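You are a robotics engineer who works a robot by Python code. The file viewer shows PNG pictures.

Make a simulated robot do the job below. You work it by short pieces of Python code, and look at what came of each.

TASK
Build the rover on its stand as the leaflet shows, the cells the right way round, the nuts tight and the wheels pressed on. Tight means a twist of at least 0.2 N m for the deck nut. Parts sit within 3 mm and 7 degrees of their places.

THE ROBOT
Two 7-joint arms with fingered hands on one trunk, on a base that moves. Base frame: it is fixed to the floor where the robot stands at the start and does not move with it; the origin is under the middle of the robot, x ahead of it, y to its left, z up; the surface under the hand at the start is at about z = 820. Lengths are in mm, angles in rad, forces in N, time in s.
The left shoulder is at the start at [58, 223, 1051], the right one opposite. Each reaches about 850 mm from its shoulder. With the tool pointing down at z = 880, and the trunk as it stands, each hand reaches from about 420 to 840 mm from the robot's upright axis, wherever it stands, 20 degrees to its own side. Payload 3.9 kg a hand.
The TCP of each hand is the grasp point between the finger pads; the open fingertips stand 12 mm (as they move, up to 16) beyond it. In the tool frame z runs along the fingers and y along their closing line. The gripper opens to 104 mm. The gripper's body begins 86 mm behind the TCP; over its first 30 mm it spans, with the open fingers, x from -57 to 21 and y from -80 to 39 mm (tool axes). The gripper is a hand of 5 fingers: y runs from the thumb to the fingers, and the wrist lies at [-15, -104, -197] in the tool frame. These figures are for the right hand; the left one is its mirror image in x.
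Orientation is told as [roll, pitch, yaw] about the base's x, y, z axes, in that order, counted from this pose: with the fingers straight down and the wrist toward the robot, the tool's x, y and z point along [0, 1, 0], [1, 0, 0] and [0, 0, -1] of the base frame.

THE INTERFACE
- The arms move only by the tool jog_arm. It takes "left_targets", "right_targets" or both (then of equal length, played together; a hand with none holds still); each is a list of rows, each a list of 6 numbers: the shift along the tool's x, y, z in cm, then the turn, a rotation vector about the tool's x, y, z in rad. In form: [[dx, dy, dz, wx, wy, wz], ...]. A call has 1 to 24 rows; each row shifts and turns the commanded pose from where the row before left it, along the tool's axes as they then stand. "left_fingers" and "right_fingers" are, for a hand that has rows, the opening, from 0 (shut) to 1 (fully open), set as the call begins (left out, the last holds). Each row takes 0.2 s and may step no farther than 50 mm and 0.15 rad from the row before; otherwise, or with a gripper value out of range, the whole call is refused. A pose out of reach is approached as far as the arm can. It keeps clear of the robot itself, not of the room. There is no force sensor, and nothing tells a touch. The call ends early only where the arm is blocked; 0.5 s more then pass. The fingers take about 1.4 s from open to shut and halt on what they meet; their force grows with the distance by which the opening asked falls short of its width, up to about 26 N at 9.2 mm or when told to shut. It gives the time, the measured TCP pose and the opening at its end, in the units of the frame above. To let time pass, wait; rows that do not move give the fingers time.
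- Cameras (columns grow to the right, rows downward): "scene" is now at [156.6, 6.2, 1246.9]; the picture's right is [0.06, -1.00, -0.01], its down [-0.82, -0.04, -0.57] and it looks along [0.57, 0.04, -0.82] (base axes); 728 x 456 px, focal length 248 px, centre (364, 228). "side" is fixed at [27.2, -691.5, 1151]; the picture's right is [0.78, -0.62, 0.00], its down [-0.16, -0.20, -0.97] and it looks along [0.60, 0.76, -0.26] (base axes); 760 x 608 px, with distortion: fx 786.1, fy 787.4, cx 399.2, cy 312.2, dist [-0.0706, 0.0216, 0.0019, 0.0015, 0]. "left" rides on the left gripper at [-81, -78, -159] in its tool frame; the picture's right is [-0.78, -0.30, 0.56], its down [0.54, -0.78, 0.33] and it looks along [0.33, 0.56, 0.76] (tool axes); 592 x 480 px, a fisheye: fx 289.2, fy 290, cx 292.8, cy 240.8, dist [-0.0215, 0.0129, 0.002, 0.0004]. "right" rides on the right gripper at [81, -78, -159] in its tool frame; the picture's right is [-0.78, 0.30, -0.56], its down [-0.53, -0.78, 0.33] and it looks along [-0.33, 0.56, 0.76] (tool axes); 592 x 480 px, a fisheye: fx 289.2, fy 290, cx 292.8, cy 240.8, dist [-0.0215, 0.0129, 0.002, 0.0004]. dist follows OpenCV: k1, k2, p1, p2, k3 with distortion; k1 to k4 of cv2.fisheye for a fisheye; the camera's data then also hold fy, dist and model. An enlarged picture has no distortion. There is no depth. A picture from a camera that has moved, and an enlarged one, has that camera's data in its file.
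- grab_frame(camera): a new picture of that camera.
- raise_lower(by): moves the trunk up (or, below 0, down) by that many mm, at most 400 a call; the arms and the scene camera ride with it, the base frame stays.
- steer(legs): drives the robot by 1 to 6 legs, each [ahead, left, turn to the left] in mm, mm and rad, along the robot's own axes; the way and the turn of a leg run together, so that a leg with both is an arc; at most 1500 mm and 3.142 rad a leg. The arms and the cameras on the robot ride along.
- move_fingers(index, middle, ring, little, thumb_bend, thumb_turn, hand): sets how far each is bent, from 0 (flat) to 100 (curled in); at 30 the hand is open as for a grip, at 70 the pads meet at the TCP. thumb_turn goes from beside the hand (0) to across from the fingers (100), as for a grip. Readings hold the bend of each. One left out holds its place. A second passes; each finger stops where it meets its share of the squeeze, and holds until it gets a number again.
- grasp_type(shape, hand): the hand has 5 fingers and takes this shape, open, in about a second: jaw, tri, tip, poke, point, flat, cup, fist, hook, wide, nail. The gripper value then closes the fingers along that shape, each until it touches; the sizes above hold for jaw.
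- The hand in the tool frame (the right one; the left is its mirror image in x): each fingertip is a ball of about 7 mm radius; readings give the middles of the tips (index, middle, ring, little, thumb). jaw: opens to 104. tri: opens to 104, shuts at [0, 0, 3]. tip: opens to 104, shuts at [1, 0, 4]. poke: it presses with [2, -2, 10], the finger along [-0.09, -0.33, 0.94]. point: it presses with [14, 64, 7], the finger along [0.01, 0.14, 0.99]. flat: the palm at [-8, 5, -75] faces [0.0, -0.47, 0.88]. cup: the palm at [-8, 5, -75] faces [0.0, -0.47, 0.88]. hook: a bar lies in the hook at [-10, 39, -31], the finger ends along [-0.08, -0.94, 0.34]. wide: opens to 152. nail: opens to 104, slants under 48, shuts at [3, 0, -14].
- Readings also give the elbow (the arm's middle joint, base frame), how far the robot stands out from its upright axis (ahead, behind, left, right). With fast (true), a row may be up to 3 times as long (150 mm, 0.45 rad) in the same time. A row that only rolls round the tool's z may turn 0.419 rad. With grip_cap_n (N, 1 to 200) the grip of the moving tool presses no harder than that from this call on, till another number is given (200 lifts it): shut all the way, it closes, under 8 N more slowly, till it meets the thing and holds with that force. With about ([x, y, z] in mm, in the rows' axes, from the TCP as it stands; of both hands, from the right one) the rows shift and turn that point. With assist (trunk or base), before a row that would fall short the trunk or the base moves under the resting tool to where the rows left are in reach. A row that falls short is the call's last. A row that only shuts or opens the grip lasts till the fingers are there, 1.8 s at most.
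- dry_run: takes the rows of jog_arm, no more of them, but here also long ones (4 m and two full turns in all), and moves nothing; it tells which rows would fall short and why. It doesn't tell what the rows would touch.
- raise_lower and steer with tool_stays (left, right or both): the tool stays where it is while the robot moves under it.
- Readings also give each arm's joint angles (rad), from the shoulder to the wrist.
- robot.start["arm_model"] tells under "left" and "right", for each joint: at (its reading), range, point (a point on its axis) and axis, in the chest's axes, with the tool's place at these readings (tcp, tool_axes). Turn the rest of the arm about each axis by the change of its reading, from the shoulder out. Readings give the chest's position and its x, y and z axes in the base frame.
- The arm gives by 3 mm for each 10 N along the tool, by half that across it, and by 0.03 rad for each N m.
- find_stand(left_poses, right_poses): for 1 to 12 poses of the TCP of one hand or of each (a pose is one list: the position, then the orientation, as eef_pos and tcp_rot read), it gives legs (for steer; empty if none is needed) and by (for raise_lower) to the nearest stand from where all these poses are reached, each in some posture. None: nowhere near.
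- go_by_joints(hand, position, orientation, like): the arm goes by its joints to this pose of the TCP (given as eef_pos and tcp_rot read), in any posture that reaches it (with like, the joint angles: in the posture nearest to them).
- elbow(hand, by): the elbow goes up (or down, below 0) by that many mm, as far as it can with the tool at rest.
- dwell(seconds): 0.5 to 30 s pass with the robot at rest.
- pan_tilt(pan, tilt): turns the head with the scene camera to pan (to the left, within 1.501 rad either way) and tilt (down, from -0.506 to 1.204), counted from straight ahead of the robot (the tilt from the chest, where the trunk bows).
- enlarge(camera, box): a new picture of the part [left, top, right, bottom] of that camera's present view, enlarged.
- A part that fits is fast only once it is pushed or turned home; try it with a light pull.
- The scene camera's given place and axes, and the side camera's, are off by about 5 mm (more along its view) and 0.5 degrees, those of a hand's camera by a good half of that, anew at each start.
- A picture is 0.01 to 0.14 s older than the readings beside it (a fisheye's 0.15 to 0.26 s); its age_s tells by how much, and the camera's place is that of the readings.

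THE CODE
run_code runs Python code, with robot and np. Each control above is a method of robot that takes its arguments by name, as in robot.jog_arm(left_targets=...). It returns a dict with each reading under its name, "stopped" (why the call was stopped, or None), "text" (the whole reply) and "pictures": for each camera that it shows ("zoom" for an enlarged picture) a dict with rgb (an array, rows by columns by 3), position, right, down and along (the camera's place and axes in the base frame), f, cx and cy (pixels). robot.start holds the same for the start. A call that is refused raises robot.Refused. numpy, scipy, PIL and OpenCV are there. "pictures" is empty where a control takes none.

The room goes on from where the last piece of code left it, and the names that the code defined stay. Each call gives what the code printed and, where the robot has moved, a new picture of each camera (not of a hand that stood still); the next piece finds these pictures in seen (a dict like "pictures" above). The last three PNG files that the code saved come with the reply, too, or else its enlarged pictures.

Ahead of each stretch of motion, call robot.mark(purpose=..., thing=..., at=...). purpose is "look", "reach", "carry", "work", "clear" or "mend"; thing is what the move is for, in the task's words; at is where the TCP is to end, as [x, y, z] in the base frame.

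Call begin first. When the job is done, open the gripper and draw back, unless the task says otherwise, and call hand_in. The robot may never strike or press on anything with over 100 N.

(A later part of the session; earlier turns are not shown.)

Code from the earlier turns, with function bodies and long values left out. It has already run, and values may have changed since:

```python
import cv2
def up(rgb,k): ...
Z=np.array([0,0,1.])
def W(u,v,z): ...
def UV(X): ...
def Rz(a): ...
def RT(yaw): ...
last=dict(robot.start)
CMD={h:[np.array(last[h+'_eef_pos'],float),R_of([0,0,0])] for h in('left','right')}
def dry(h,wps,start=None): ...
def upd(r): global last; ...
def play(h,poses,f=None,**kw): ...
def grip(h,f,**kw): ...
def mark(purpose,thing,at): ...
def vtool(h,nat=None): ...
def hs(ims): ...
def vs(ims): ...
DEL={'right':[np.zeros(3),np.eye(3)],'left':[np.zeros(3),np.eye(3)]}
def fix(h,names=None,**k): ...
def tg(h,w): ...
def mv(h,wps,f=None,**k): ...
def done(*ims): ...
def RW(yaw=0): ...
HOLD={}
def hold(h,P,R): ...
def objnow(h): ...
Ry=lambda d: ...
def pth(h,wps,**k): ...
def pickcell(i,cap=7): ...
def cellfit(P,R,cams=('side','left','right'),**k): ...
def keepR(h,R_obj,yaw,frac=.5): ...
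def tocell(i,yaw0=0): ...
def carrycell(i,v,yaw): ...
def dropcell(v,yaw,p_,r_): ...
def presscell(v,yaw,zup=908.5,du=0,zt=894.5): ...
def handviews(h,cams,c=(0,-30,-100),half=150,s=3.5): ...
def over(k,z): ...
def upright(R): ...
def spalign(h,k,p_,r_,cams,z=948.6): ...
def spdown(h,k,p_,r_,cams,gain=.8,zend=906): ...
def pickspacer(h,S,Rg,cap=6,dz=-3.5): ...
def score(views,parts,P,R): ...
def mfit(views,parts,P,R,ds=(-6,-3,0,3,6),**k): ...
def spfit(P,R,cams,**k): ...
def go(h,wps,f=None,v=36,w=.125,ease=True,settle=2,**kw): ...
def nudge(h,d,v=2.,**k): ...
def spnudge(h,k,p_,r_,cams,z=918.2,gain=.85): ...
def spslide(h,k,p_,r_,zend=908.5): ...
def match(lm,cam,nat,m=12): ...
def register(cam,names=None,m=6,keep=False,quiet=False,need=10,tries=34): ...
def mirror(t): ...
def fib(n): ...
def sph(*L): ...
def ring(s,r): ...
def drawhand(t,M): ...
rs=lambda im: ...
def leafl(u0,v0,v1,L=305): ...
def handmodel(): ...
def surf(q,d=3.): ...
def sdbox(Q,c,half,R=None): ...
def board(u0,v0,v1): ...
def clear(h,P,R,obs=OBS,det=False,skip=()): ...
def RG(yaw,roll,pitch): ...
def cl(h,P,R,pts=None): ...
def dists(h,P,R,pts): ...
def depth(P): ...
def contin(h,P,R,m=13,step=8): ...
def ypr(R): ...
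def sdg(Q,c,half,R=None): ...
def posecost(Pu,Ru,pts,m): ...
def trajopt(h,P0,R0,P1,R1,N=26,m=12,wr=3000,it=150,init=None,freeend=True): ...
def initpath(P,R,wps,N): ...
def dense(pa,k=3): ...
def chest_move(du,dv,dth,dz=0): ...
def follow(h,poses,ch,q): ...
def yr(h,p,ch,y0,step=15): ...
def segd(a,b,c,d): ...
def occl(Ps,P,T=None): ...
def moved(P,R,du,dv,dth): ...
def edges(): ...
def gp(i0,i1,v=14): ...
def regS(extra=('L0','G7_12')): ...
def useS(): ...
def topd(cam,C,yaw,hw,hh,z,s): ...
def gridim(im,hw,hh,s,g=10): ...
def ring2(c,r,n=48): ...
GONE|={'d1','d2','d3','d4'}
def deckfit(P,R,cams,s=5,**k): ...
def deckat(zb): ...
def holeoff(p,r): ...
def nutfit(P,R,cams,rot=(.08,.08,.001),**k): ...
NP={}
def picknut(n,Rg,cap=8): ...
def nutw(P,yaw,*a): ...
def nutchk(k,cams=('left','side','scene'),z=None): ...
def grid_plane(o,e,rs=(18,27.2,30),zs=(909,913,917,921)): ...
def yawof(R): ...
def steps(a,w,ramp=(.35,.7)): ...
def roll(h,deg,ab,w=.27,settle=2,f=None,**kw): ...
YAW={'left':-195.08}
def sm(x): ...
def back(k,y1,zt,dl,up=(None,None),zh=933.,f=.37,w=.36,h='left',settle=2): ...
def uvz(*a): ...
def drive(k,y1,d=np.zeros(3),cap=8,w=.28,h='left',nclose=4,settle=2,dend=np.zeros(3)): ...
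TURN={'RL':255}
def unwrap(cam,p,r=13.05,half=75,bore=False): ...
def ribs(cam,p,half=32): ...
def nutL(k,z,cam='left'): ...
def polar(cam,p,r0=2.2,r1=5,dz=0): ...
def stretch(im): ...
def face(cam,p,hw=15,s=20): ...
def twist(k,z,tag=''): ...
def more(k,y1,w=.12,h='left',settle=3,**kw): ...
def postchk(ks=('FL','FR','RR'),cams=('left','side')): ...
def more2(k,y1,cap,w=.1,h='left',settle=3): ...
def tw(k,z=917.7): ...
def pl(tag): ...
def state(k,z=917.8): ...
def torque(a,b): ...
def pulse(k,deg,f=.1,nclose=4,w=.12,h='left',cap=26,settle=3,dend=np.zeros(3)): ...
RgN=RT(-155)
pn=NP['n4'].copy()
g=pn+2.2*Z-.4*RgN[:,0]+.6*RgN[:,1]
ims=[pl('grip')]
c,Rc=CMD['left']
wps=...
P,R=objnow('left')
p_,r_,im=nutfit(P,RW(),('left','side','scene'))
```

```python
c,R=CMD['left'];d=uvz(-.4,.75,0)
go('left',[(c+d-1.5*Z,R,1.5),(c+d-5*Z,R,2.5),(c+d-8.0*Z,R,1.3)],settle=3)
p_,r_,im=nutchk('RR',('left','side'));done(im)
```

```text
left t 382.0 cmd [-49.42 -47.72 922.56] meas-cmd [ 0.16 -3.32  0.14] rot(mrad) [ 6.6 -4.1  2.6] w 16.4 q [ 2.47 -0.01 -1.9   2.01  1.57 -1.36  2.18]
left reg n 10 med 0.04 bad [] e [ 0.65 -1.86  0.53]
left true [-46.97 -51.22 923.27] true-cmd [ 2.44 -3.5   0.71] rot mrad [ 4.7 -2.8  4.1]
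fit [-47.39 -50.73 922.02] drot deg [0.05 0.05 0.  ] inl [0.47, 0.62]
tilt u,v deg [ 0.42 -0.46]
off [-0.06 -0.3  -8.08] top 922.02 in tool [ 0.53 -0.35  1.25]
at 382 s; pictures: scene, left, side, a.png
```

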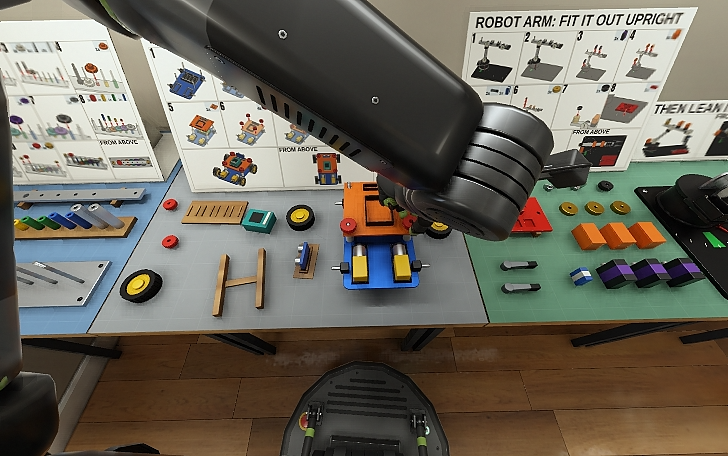

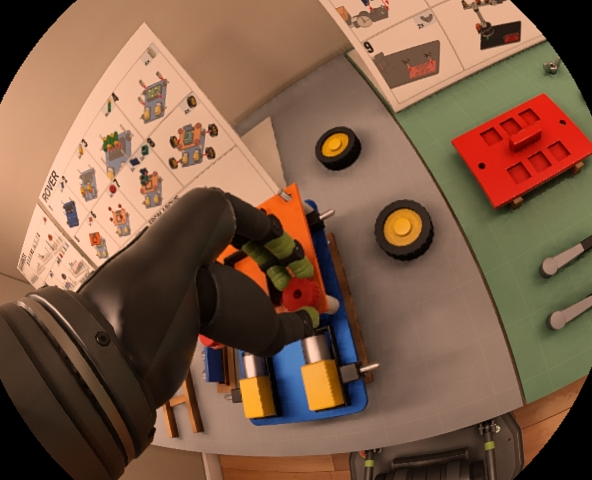

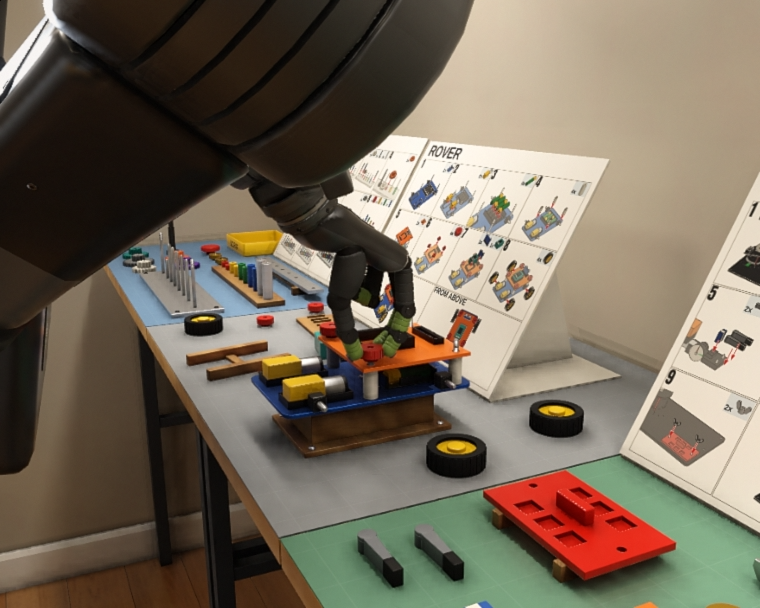

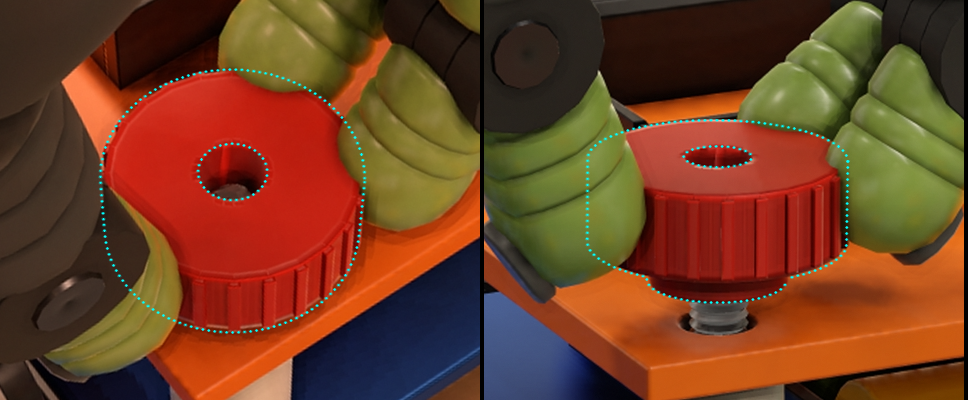

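```python
def marks(p):
    "angle (mod 90) of the faint patches round the bore"
    g=polar('left',p,3.6,4.1).astype(float).sum(2).mean(0);g=g-cv2.GaussianBlur(np.tile(g,3)[None],(0,0),60)[0][720:1440]
    c=(-g*np.exp(4j*np.radians(np.arange(0,360,.5)))).sum();return np.degrees(np.angle(c))/4%90,abs(c)/np.abs(g).sum()
print('marks',marks(p_),ribs('left',p_)[:2]);i0=stretch(polar('left',p_))
mark('work','nut',over('RR',919))
AB=np.array([.5,-.7,0]);YAW['left']=8;TURN['RR']=0
drive('RR',-228,uvz(0,-.3,-.3),nclose=1,dend=uvz(1.,-1.2,-1.2))
p_,r_,im=nutchk('RR',('left','side'),z=921.35);print('marks',marks(p_));i1=stretch(polar('left',p_))
done(im,up(vs([i0,i1]),2))
```

```text
marks (np.float64(45.29114516348924), np.float64(0.3070200099918155)) (np.float64(6.665927421020464), np.float64(0.3578006472926538))
left t 386.7 cmd [-49.28 -47.96 921.06] meas-cmd [ 0.2  -2.52 -0.86] rot(mrad) [-1.   8.5  6.4] w 17.1 q [ 2.03 -0.16 -1.75  1.22  2.3  -2.   -2.49]
left reg n 10 med 0.09 bad [] e [-0.94  1.66 -2.13]
left true [-47.92 -51.4  921.8 ] true-cmd [ 1.35 -3.44  0.74] rot mrad [-1.5  9.   4.9]
fit [-47.62 -51.3  921.4 ] drot deg [ 0.04 -0.06 -0.  ] inl [0.47, 0.61]
tilt u,v deg [-0.78 -0.36]
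off [-0.02 -0.89 -8.7 ] top 921.4 in tool [-0.3  -0.13  0.4 ]
marks (np.float64(81.33737492229471), np.float64(0.0695165120130719))
at 387 s; pictures: scene, left, side, a.png, b.png
```

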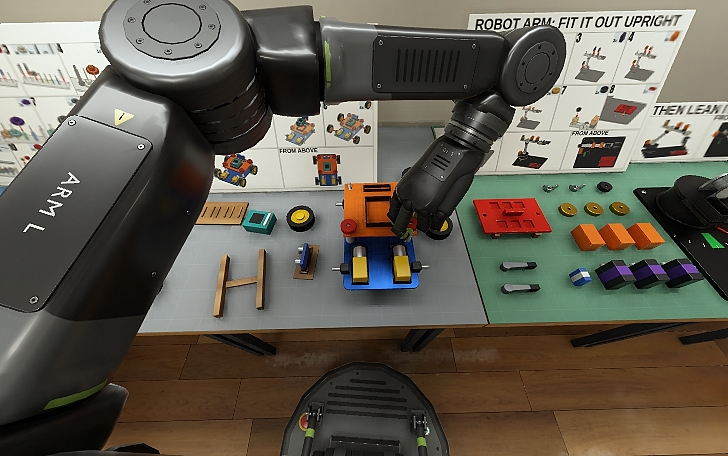

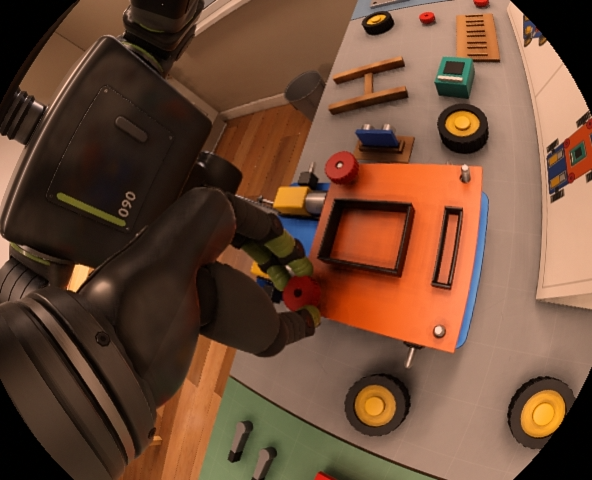

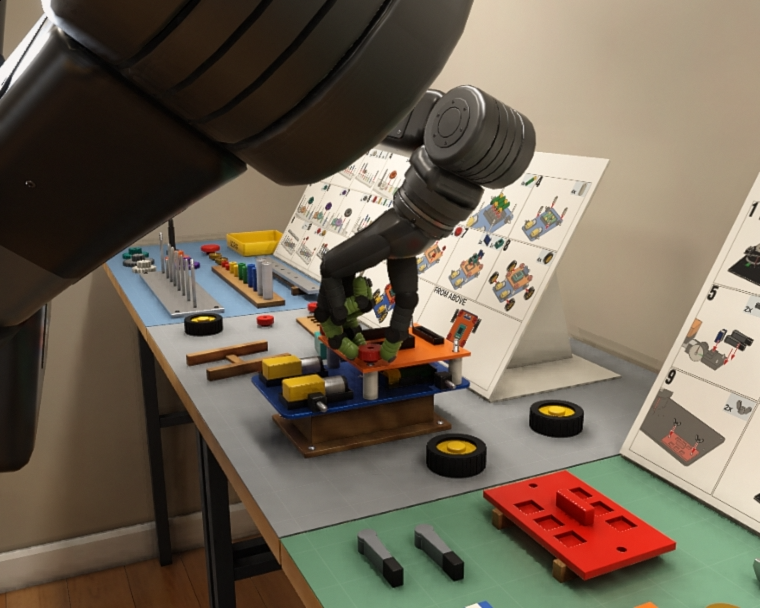

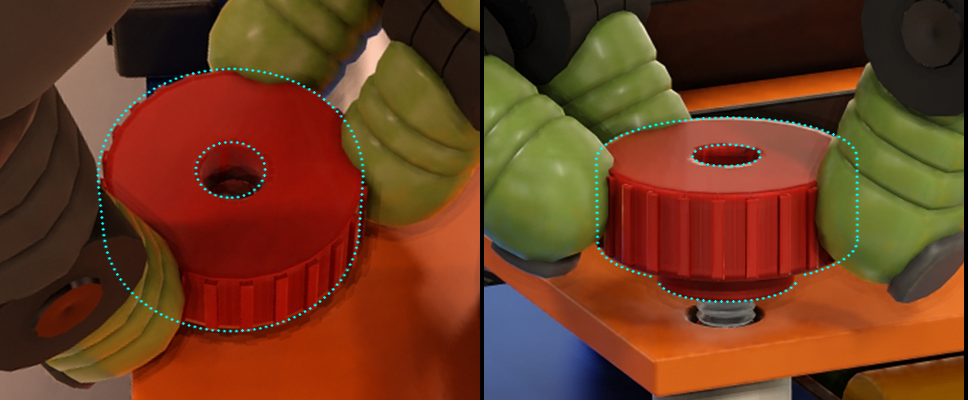

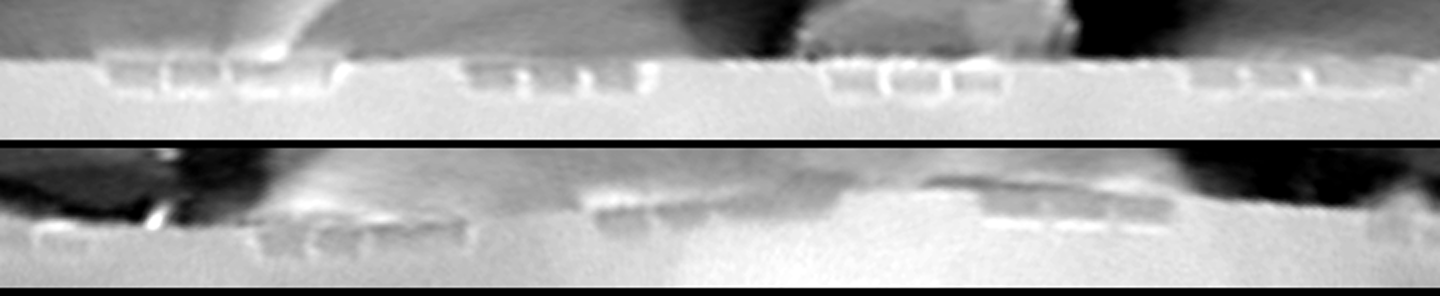

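```python
dlRR=uvz(2.0,-3.0,.7)
def ztop(k): return 922.0-TURN[k]/360
back('RR',8,ztop('RR')+.4,dlRR,up=(-155,-55),zh=932.5,settle=2)
p_,r_,im=nutchk('RR',('left','side'),z=ztop('RR'));done(im)
```

```text
left t 392.2 cmd [-48.66 -47.73 921.04] meas-cmd [ 0.61 -1.82  0.46] rot(mrad) [-1.8 -1.3 -0.4] w 37.0 q [ 2.77 -0.15 -2.13  2.02  1.78 -0.98  2.14]
left reg n 10 med 0.06 bad [] e [ 0.82 -3.02  0.66]
left true [-45.99 -48.98 921.69] true-cmd [ 2.67 -1.25  0.64] rot mrad [-2.  -0.4  0.7]
fit [-47.57 -50.99 921.37] drot deg [ 0.02 -0.02 -0.  ] inl [0.61, 0.83]
tilt u,v deg [-0.26 -0.46]
off [-0.09 -0.55 -8.73] top 921.37 in tool [-1.77 -1.84  0.32]
at 392 s; pictures: scene, left, side, a.png
```

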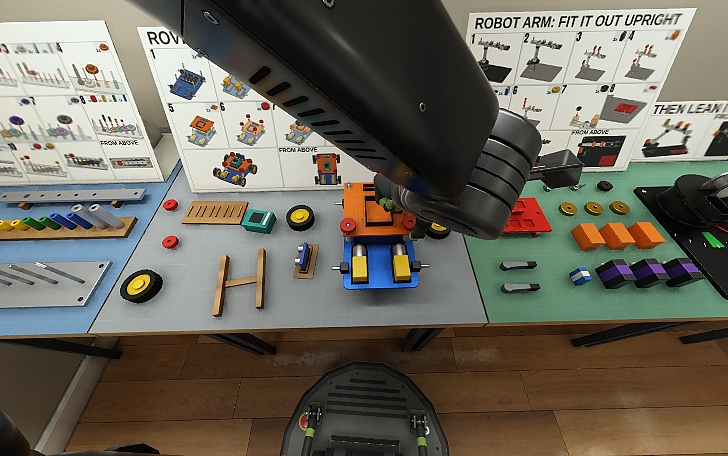

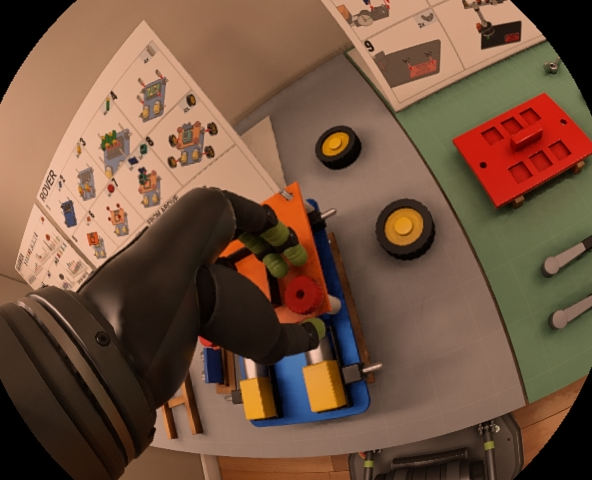

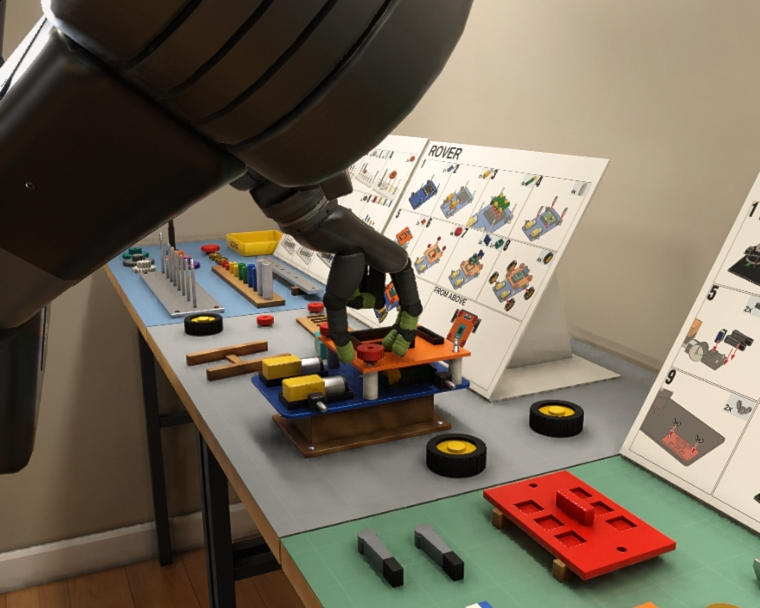

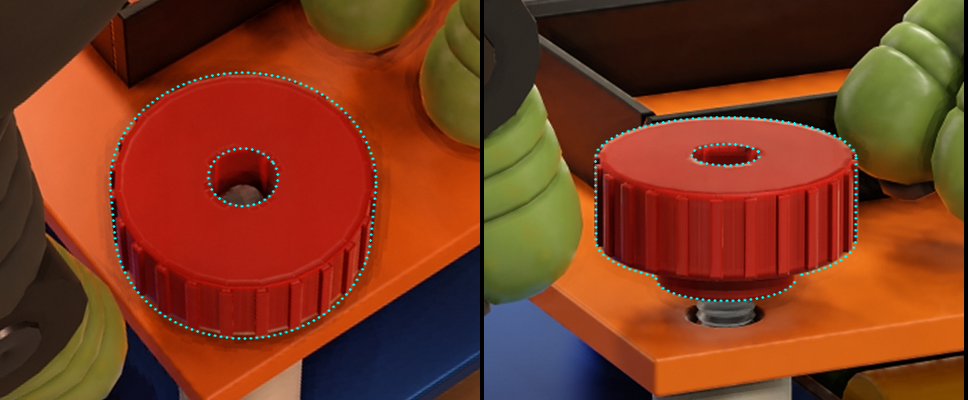

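```python
dlRR=uvz(2.5,-1.4,.6);deRR=uvz(1.0,1.4,-.6)
drive('RR',-220,uvz(-.7,-1.6,0),dend=deRR)
p_,r_,im=nutchk('RR',('left','side'),z=ztop('RR'))
for i in range(2):
    back('RR',8,ztop('RR')+.4,dlRR,up=(-155,-55),zh=932.5,settle=0)
    drive('RR',-220,dend=deRR)
    p_,r_,im=nutchk('RR',('left','side'),z=ztop('RR'));print(TURN,ztop('RR'),last['left_fingertips'])
    if abs(p_[2]-ztop('RR'))>.3: break
done(im)
```

```text
left t 398.4 cmd [-49.34 -46.7  920.44] meas-cmd [-0.21 -2.05 -0.54] rot(mrad) [0.5 2.2 4.7] w 16.5 q [ 1.98 -0.12 -1.67  1.22  2.29 -2.   -2.33]
left reg n 9 med 0.06 bad [] e [ 0.59  2.17 -1.34]
left true [-47.97 -49.68 921.45] true-cmd [ 1.36 -2.98  1.  ] rot mrad [0.6 2.5 5.4]
fit [-47.58 -50.71 920.72] drot deg [-0.04 -0.1   0.  ] inl [0.52, 0.6]
tilt u,v deg [-0.9  -0.01]
off [ 0.04 -0.37 -9.38] top 920.72 in tool [ 0.54 -0.96  0.73]
left t 404.0 cmd [-49.16 -49.33 920.51] meas-cmd [-0.51 -2.21 -0.91] rot(mrad) [ 1.4 -2.8 -0.4] w 38.4 q [ 2.76 -0.15 -2.11  2.02  1.77 -1.01  2.15]
left t 409.8 cmd [-49.14 -46.7  919.91] meas-cmd [-0.85 -1.43 -0.21] rot(mrad) [ 2.2 -0.5  3.7] w 14.7 q [ 1.99 -0.12 -1.67  1.23  2.29 -2.   -2.33]
left reg n 9 med 0.07 bad [] e [ 0.98  2.63 -1.44]
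left true [-47.58 -49.21 921.03] true-cmd [ 1.55 -2.51  1.12] rot mrad [3.1 2.6 3.2]
fit [-47.57 -50.7  920.11] drot deg [-0.05 -0.11  0.  ] inl [0.46, 0.63]
tilt u,v deg [-0.75 -0.07]
off [ 0.03 -0.35 -9.99] top 920.11 in tool [ 1.14 -0.97  0.92]
{'RL': 1665, 'RR': 692} 920.0777777777778 [[-8.9, 12.8, 3.4], [7.3, 15.0, 5.1], [24.2, -3.5, -65.3], [36.3, -6.3, -70.9], [-0.6, -19.2, 3.2]]
left t 415.4 cmd [-49.16 -49.33 919.88] meas-cmd [ 0.28 -2.04  1.22] rot(mrad) [-1.7 -2.3  4.6] w 39.8 q [ 2.76 -0.15 -2.11  2.01  1.78 -1.    2.15]
left t 421.0 cmd [-49.14 -46.7  919.28] meas-cmd [-0.05 -1.36 -0.48] rot(mrad) [-0.5 -2.2  5.7] w 17.7 q [ 1.98 -0.12 -1.67  1.23  2.29 -2.01 -2.33]
left reg n 9 med 0.07 bad [] e [ 0.56  2.47 -0.48]
left true [-46.37 -48.92 921.16] true-cmd [ 2.77 -2.23  1.89] rot mrad [-0.8 -0.8  7.1]
fit [-47.56 -50.68 919.49] drot deg [-0.02 -0.05 -0.  ] inl [0.48, 0.62]
tilt u,v deg [-0.61 -0.1 ]
off [  0.    -0.33 -10.61] top 919.49 in tool [ 2.11 -0.2   1.67]
{'RL': 1665, 'RR': 920} 919.4444444444445 [[-9.1, 14.7, 5.0], [10.0, 16.0, 4.1], [24.8, -4.2, -66.1], [36.9, -6.3, -71.1], [-0.1, -18.2, 2.9]]
at 421 s; pictures: scene, left, side, a.png
```

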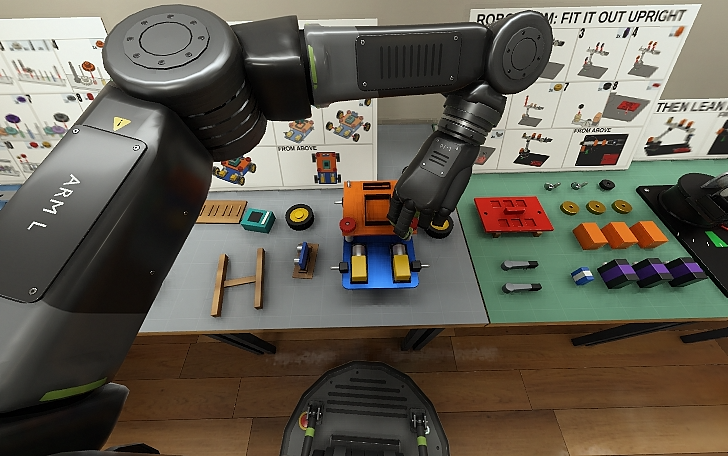

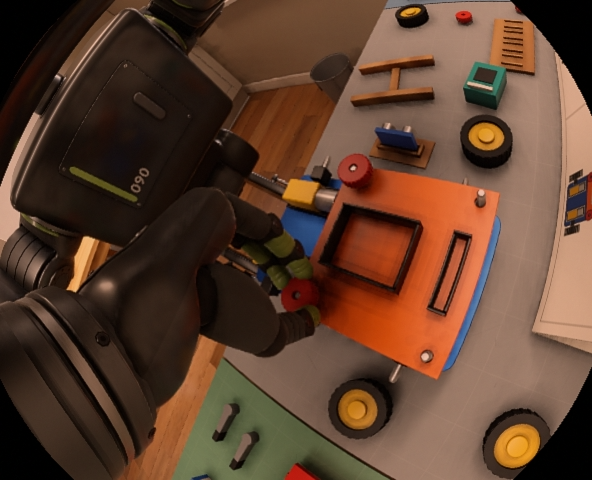

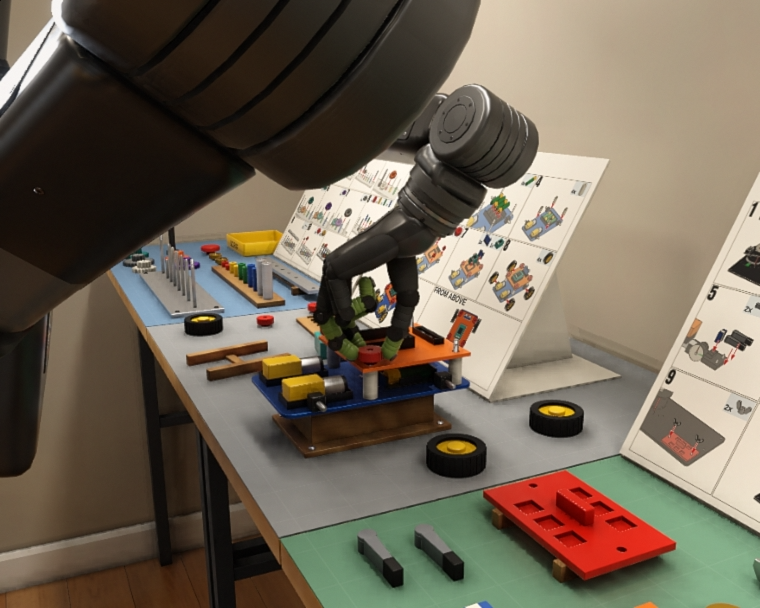

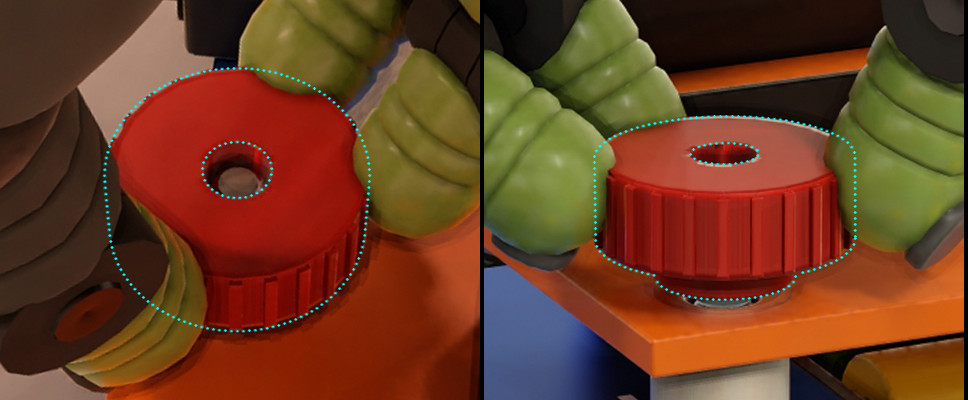

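```python
deRR=uvz(.6,1.0,-.7)
for i in range(2):
    back('RR',8,ztop('RR')+.7,dlRR,up=(-155,-55),zh=932.5,settle=0)
    drive('RR',-220,dend=deRR)
    p_,r_,im=nutchk('RR',('left','side'),z=ztop('RR'));print(TURN,ztop('RR'),last['left_fingertips'])
    if abs(p_[2]-ztop('RR'))>.3: break
back('RR',8,918.8,dlRR,up=(-155,-55),zh=932.5,settle=3)
s0=state('RR',918.2);print(marks(s0['p']))
done(im,up(s0['im'],2))
```

```text
left t 426.8 cmd [-49.16 -49.33 919.54] meas-cmd [-1.23 -1.24 -0.14] rot(mrad) [-1.8 -1.3  3.6] w 37.4 q [ 2.75 -0.15 -2.1   2.02  1.77 -1.01  2.16]
left t 432.2 cmd [-49.54 -47.1  918.84] meas-cmd [-0.17 -1.89  0.26] rot(mrad) [-5.9 10.1  5.7] w 18.4 q [ 1.96 -0.12 -1.65  1.22  2.28 -2.01 -2.32]
left reg n 9 med 0.07 bad [] e [-0.59  1.92 -1.57]
left true [-47.46 -49.96 920.32] true-cmd [ 2.07 -2.86  1.48] rot mrad [-4.5  9.5  7.5]
fit [-47.44 -51.   918.89] drot deg [ 0.01 -0.03  0.  ] inl [0.47, 0.63]
tilt u,v deg [-0.43 -0.21]
off [  0.08  -0.63 -11.21] top 918.89 in tool [ 0.78 -0.69  1.43]
{'RL': 1665, 'RR': 1148} 918.8111111111111 [[-9.2, 13.7, 2.9], [9.7, 15.8, 3.3], [25.0, -5.0, -65.7], [37.1, -6.5, -69.7], [1.3, -17.7, 2.9]]
left t 438.1 cmd [-49.16 -49.33 918.91] meas-cmd [ 0.39 -2.11  0.99] rot(mrad) [0.  0.  1.6] w 39.0 q [ 2.75 -0.15 -2.11  2.01  1.77 -1.01  2.15]
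left t 443.7 cmd [-49.54 -47.1  918.21] meas-cmd [ 1.17 -1.91  0.69] rot(mrad) [ 7.5 -5.   2.7] w 17.9 q [ 1.98 -0.13 -1.67  1.22  2.29 -2.01 -2.33]
left reg n 9 med 0.06 bad [] e [ 1.01  1.71 -0.88]
left true [-47.09 -50.03 919.9 ] true-cmd [ 2.45 -2.93  1.69] rot mrad [ 5.4 -2.5  3.2]
fit [-47.6  -50.89 918.23] drot deg [-0.04 -0.11  0.  ] inl [0.5, 0.56]
tilt u,v deg [-0.85 -0.29]
off [  0.02  -0.49 -11.87] top 918.23 in tool [ 0.99 -0.16  1.67]
{'RL': 1665, 'RR': 1376} 918.1777777777778 [[-9.0, 14.2, 4.7], [9.8, 15.2, 3.0], [25.1, -4.1, -66.1], [37.2, -4.9, -70.1], [0.6, -18.9, 2.8]]
left t 449.7 cmd [-49.16 -49.33 918.2 ] meas-cmd [-0.25 -2.46  1.2 ] rot(mrad) [ 2.1 -0.7  1.6] w 37.3 q [ 2.75 -0.15 -2.11  2.02  1.77 -1.01  2.15]
yaw 8 twist 2.0 d [ 1.18 -2.14  2.75] in tool [0.53 0.39 2.75] rib 12.4 tips [-8.1 27.6  4.7] [ 9.4 26.5  3.8] [  0.3 -28.3   2.5]
(np.float64(52.69918050776188), np.float64(0.3702989435014415))
at 450 s; pictures: scene, left, side, a.png, b.png
```

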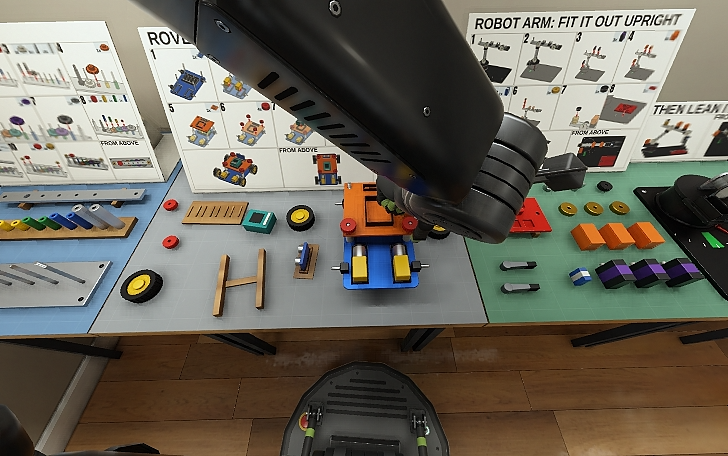

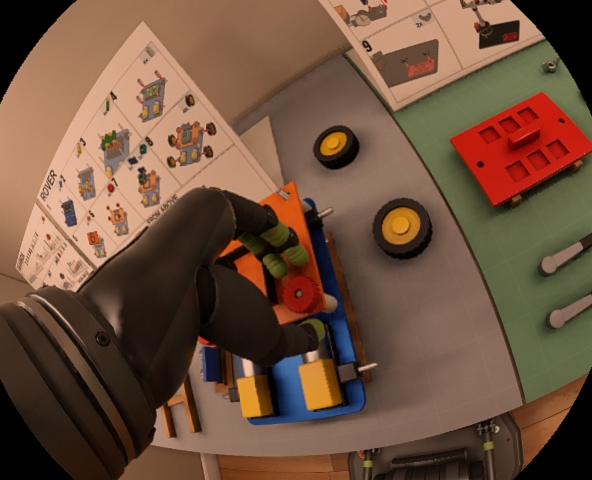

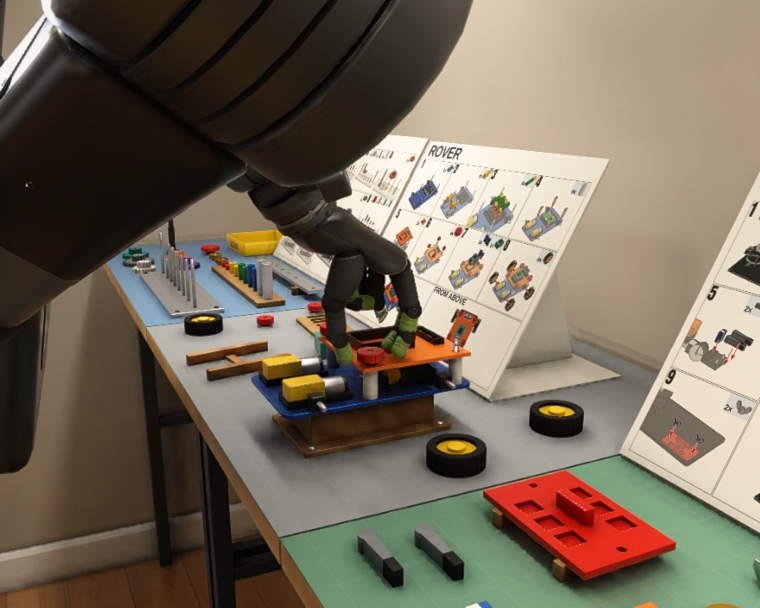

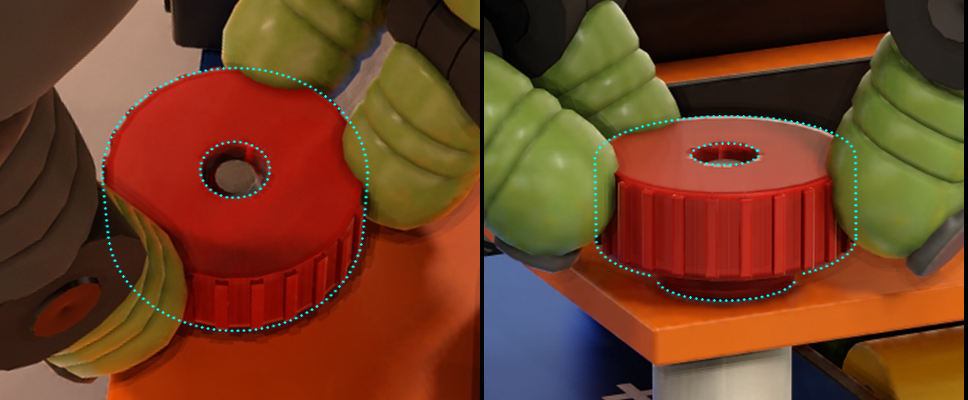

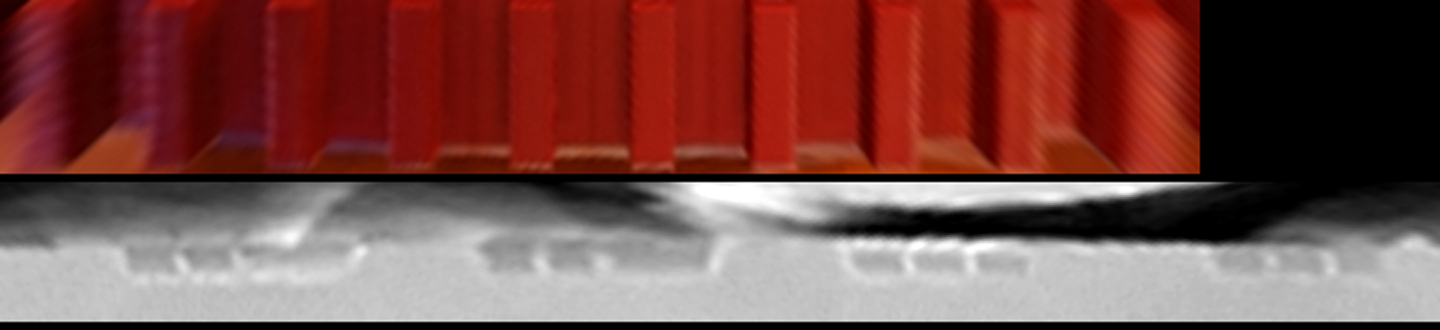

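```python
AX_={}
def turn(k,y1,ab1=None,da=np.zeros(3),w=.15,f=None,pre=0,d0=np.zeros(3),settle=3,h='left',**kw):
    "turn clockwise about the nut; the point of the tool held on the axis moves from AB to ab1 first (pre rows)"
    global AB
    c0,R0=CMD[h];y0=YAW[h];a0=c0+R0@AB;ab1=AB if ab1 is None else np.array(ab1,float);ps=[]
    for i in range(1,pre+1):
        t=min(1,i/max(1,pre-(2 if f is not None else 0)));ps.append((a0+d0*t-R0@(AB+(ab1-AB)*t)+.02*(i%2)*Z,R0))
    ab0=ab1 if pre else AB;a0=a0+d0
    if y1!=y0:
        for y in y0+np.degrees(np.cumsum(steps(np.radians(y1-y0),w*.99,(.5,)))):
            t=(y-y0)/(y1-y0);R=Rz(np.radians(y-y0))@R0;ps.append((a0+da*t-R@(ab0+(ab1-ab0)*min(1,2*t)),R))
    YAW[h]=y1;TURN[k]+=y0-y1;AB=ab1
    return play(h,ps+[ps[-1]]*settle,f,**kw)
def st(k,z=917.9):
    s=state(k,z);print('   nut',UV(s['p'])[:2],'marks %.1f q %.2f'%marks(s['p']));return s
R=CMD['left'][1];AB=np.array([.53,.39,0])
turn('RR',-135,(-.4,-.6,0),da=uvz(-.6,.5,0),d0=-1.6*Z,pre=5,f=.1,grip_cap_n=26,w=.22,fast=True)
s1=st('RR');done(s1['v'],up(vs([s0['im'],s1['im']]),2))
```

```text
left t 454.7 cmd [-49.59 -48.96 916.6 ] meas-cmd [ 0.77 -1.27  1.6 ] rot(mrad) [2.1 3.5 1.4] w 16.1 q [ 1.9   0.3  -1.57  1.63  2.27 -1.25 -1.02]
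yaw -135 twist 3.2 d [ 2.41 -1.82  3.07] in tool [-0.57 -0.2   1.77] rib 13.2 tips [-9.7 14.2  4.4] [ 8.3 13.6  2.7] [ -1.9 -16.7   2.8]
   nut [-47.44 -50.22] marks 17.5 q 0.14
at 455 s; pictures: scene, left, side, a.png, b.png
```

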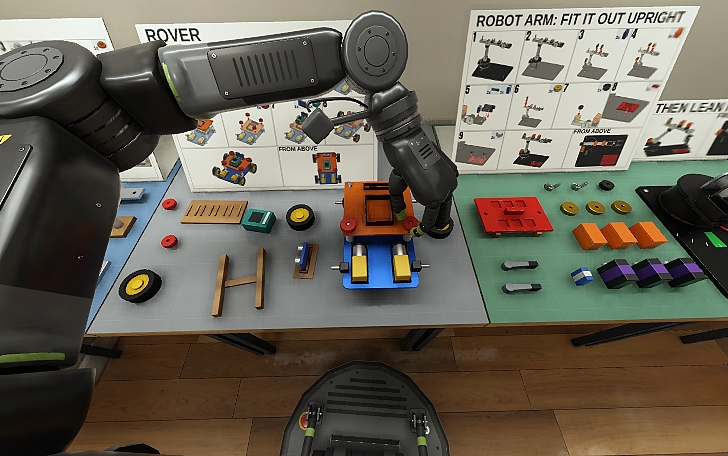

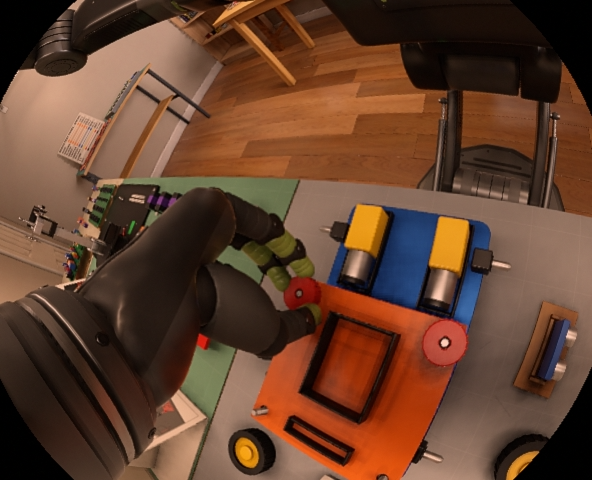

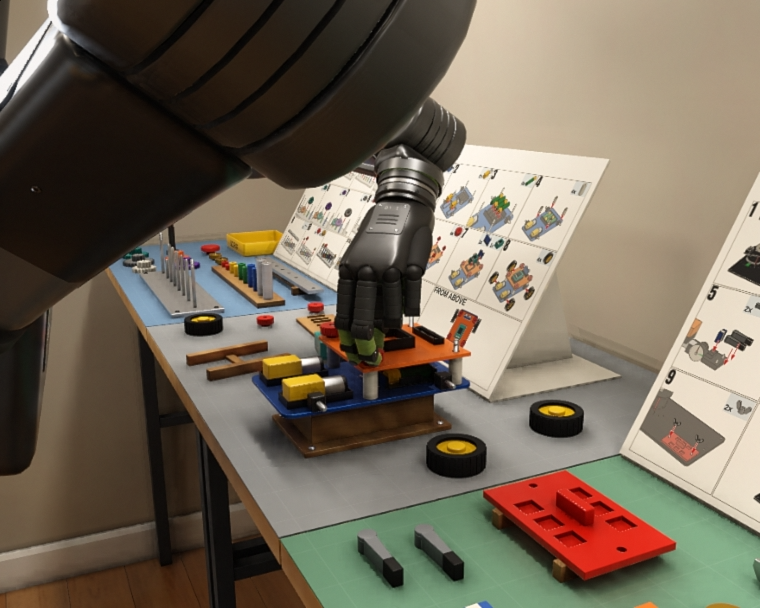

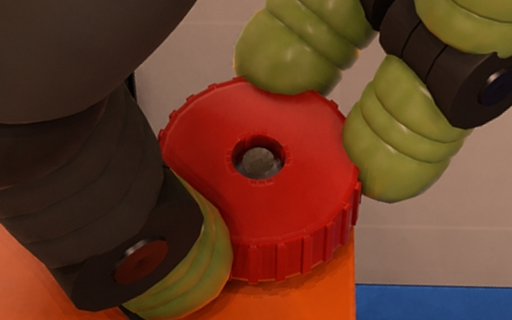

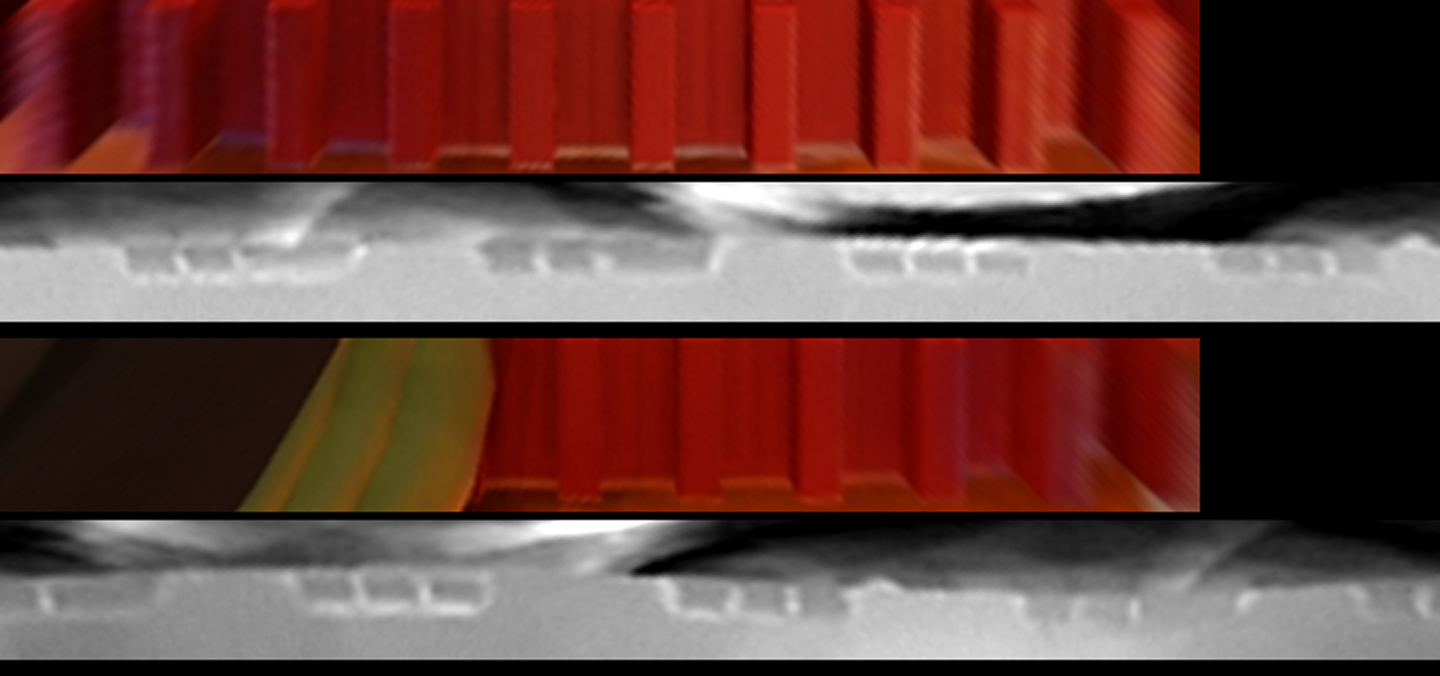

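```python
turn('RR',-170,(.2,3.0,0),d0=-.8*Z,pre=2,w=.12)
s2=st('RR');im=postchk(('FL','FR'),('left','side'));done(hs([s1['v'],s2['v']]),up(vs([s1['im'],s2['im']]),2))
```

```text
left t 457.2 cmd [-46.53 -47.53 915.8 ] meas-cmd [-0.35 -3.2   1.5 ] rot(mrad) [-0.3  2.   2.1] w 15.3 q [ 1.86  0.11 -1.52  1.36  2.32 -1.67 -1.56]
yaw -170 twist 8.6 d [ 0.66 -3.46  2.94] in tool [-1.2   1.27  0.85] rib 10.6 tips [-9.8 15.5  4.8] [ 7.7 15.5  4. ] [ -0.6 -15.2   2.6]
   nut [-47.34 -50.04] marks 89.2 q 0.52
FL [ 0.87 -0.18 -0.16]; FR [ 0.28 -0.44 -0.1 ];
at 457 s; pictures: scene, left, side, a.png, b.png
```

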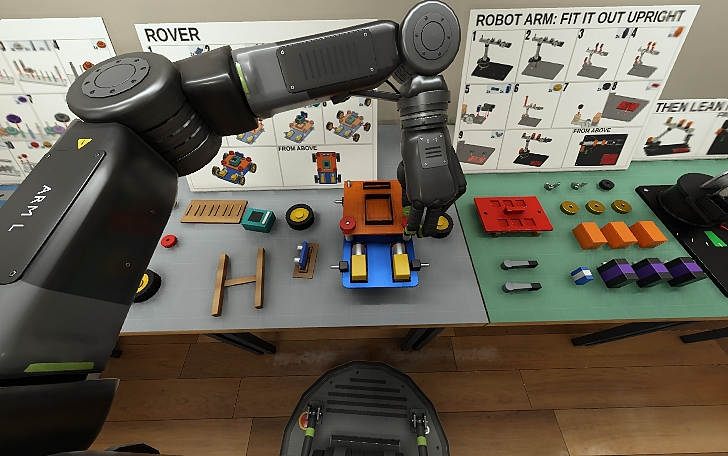

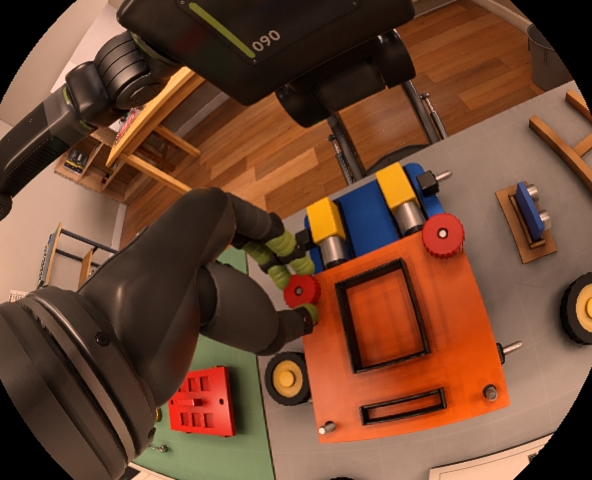

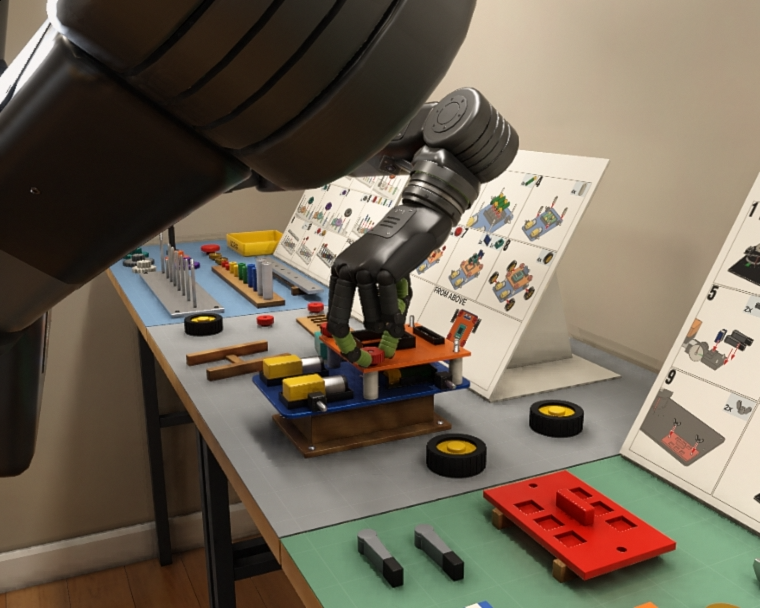

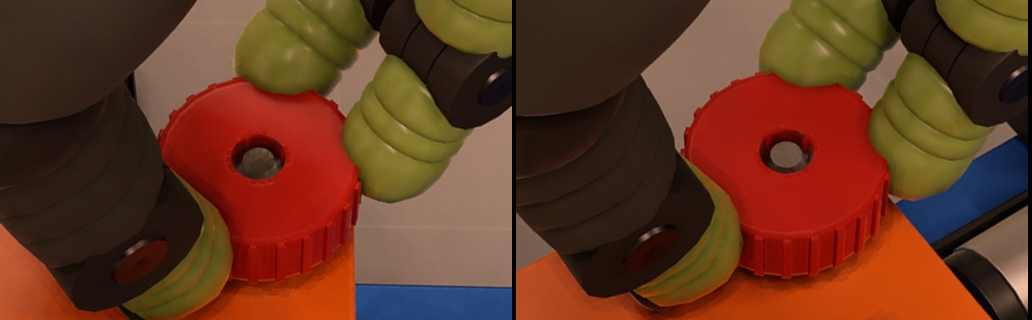

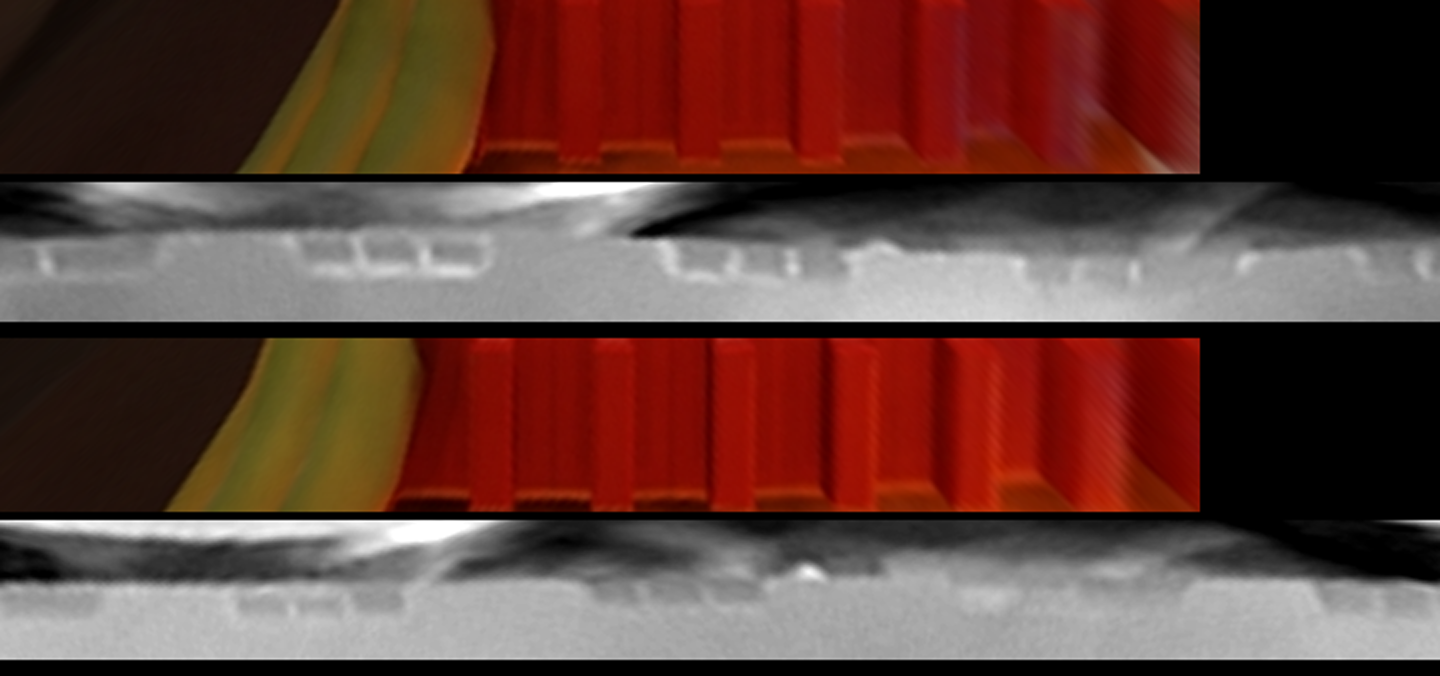

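```python
turn('RR',-185,w=.1)
s3=st('RR');done(hs([s1['v'],s2['v'],s3['v']]),up(vs([s2['im'],s3['im']]),2))
```

```text
left t 458.8 cmd [-46.44 -48.31 915.8 ] meas-cmd [-0.55 -2.34  1.1 ] rot(mrad) [-1.8  2.2  4.9] w 16.1 q [ 1.85  0.03 -1.52  1.28  2.3  -1.82 -1.77]
yaw -185 twist 6.2 d [ 0.62 -3.33  2.58] in tool [-1.36  1.1   0.48] rib 3.2 tips [-9.5 14.6  4.2] [ 8.9 14.7  3. ] [ -0.9 -16.1   2.3]
   nut [-46.8 -50.2] marks 78.9 q 0.53
at 459 s; pictures: scene, left, side, a.png, b.png
```

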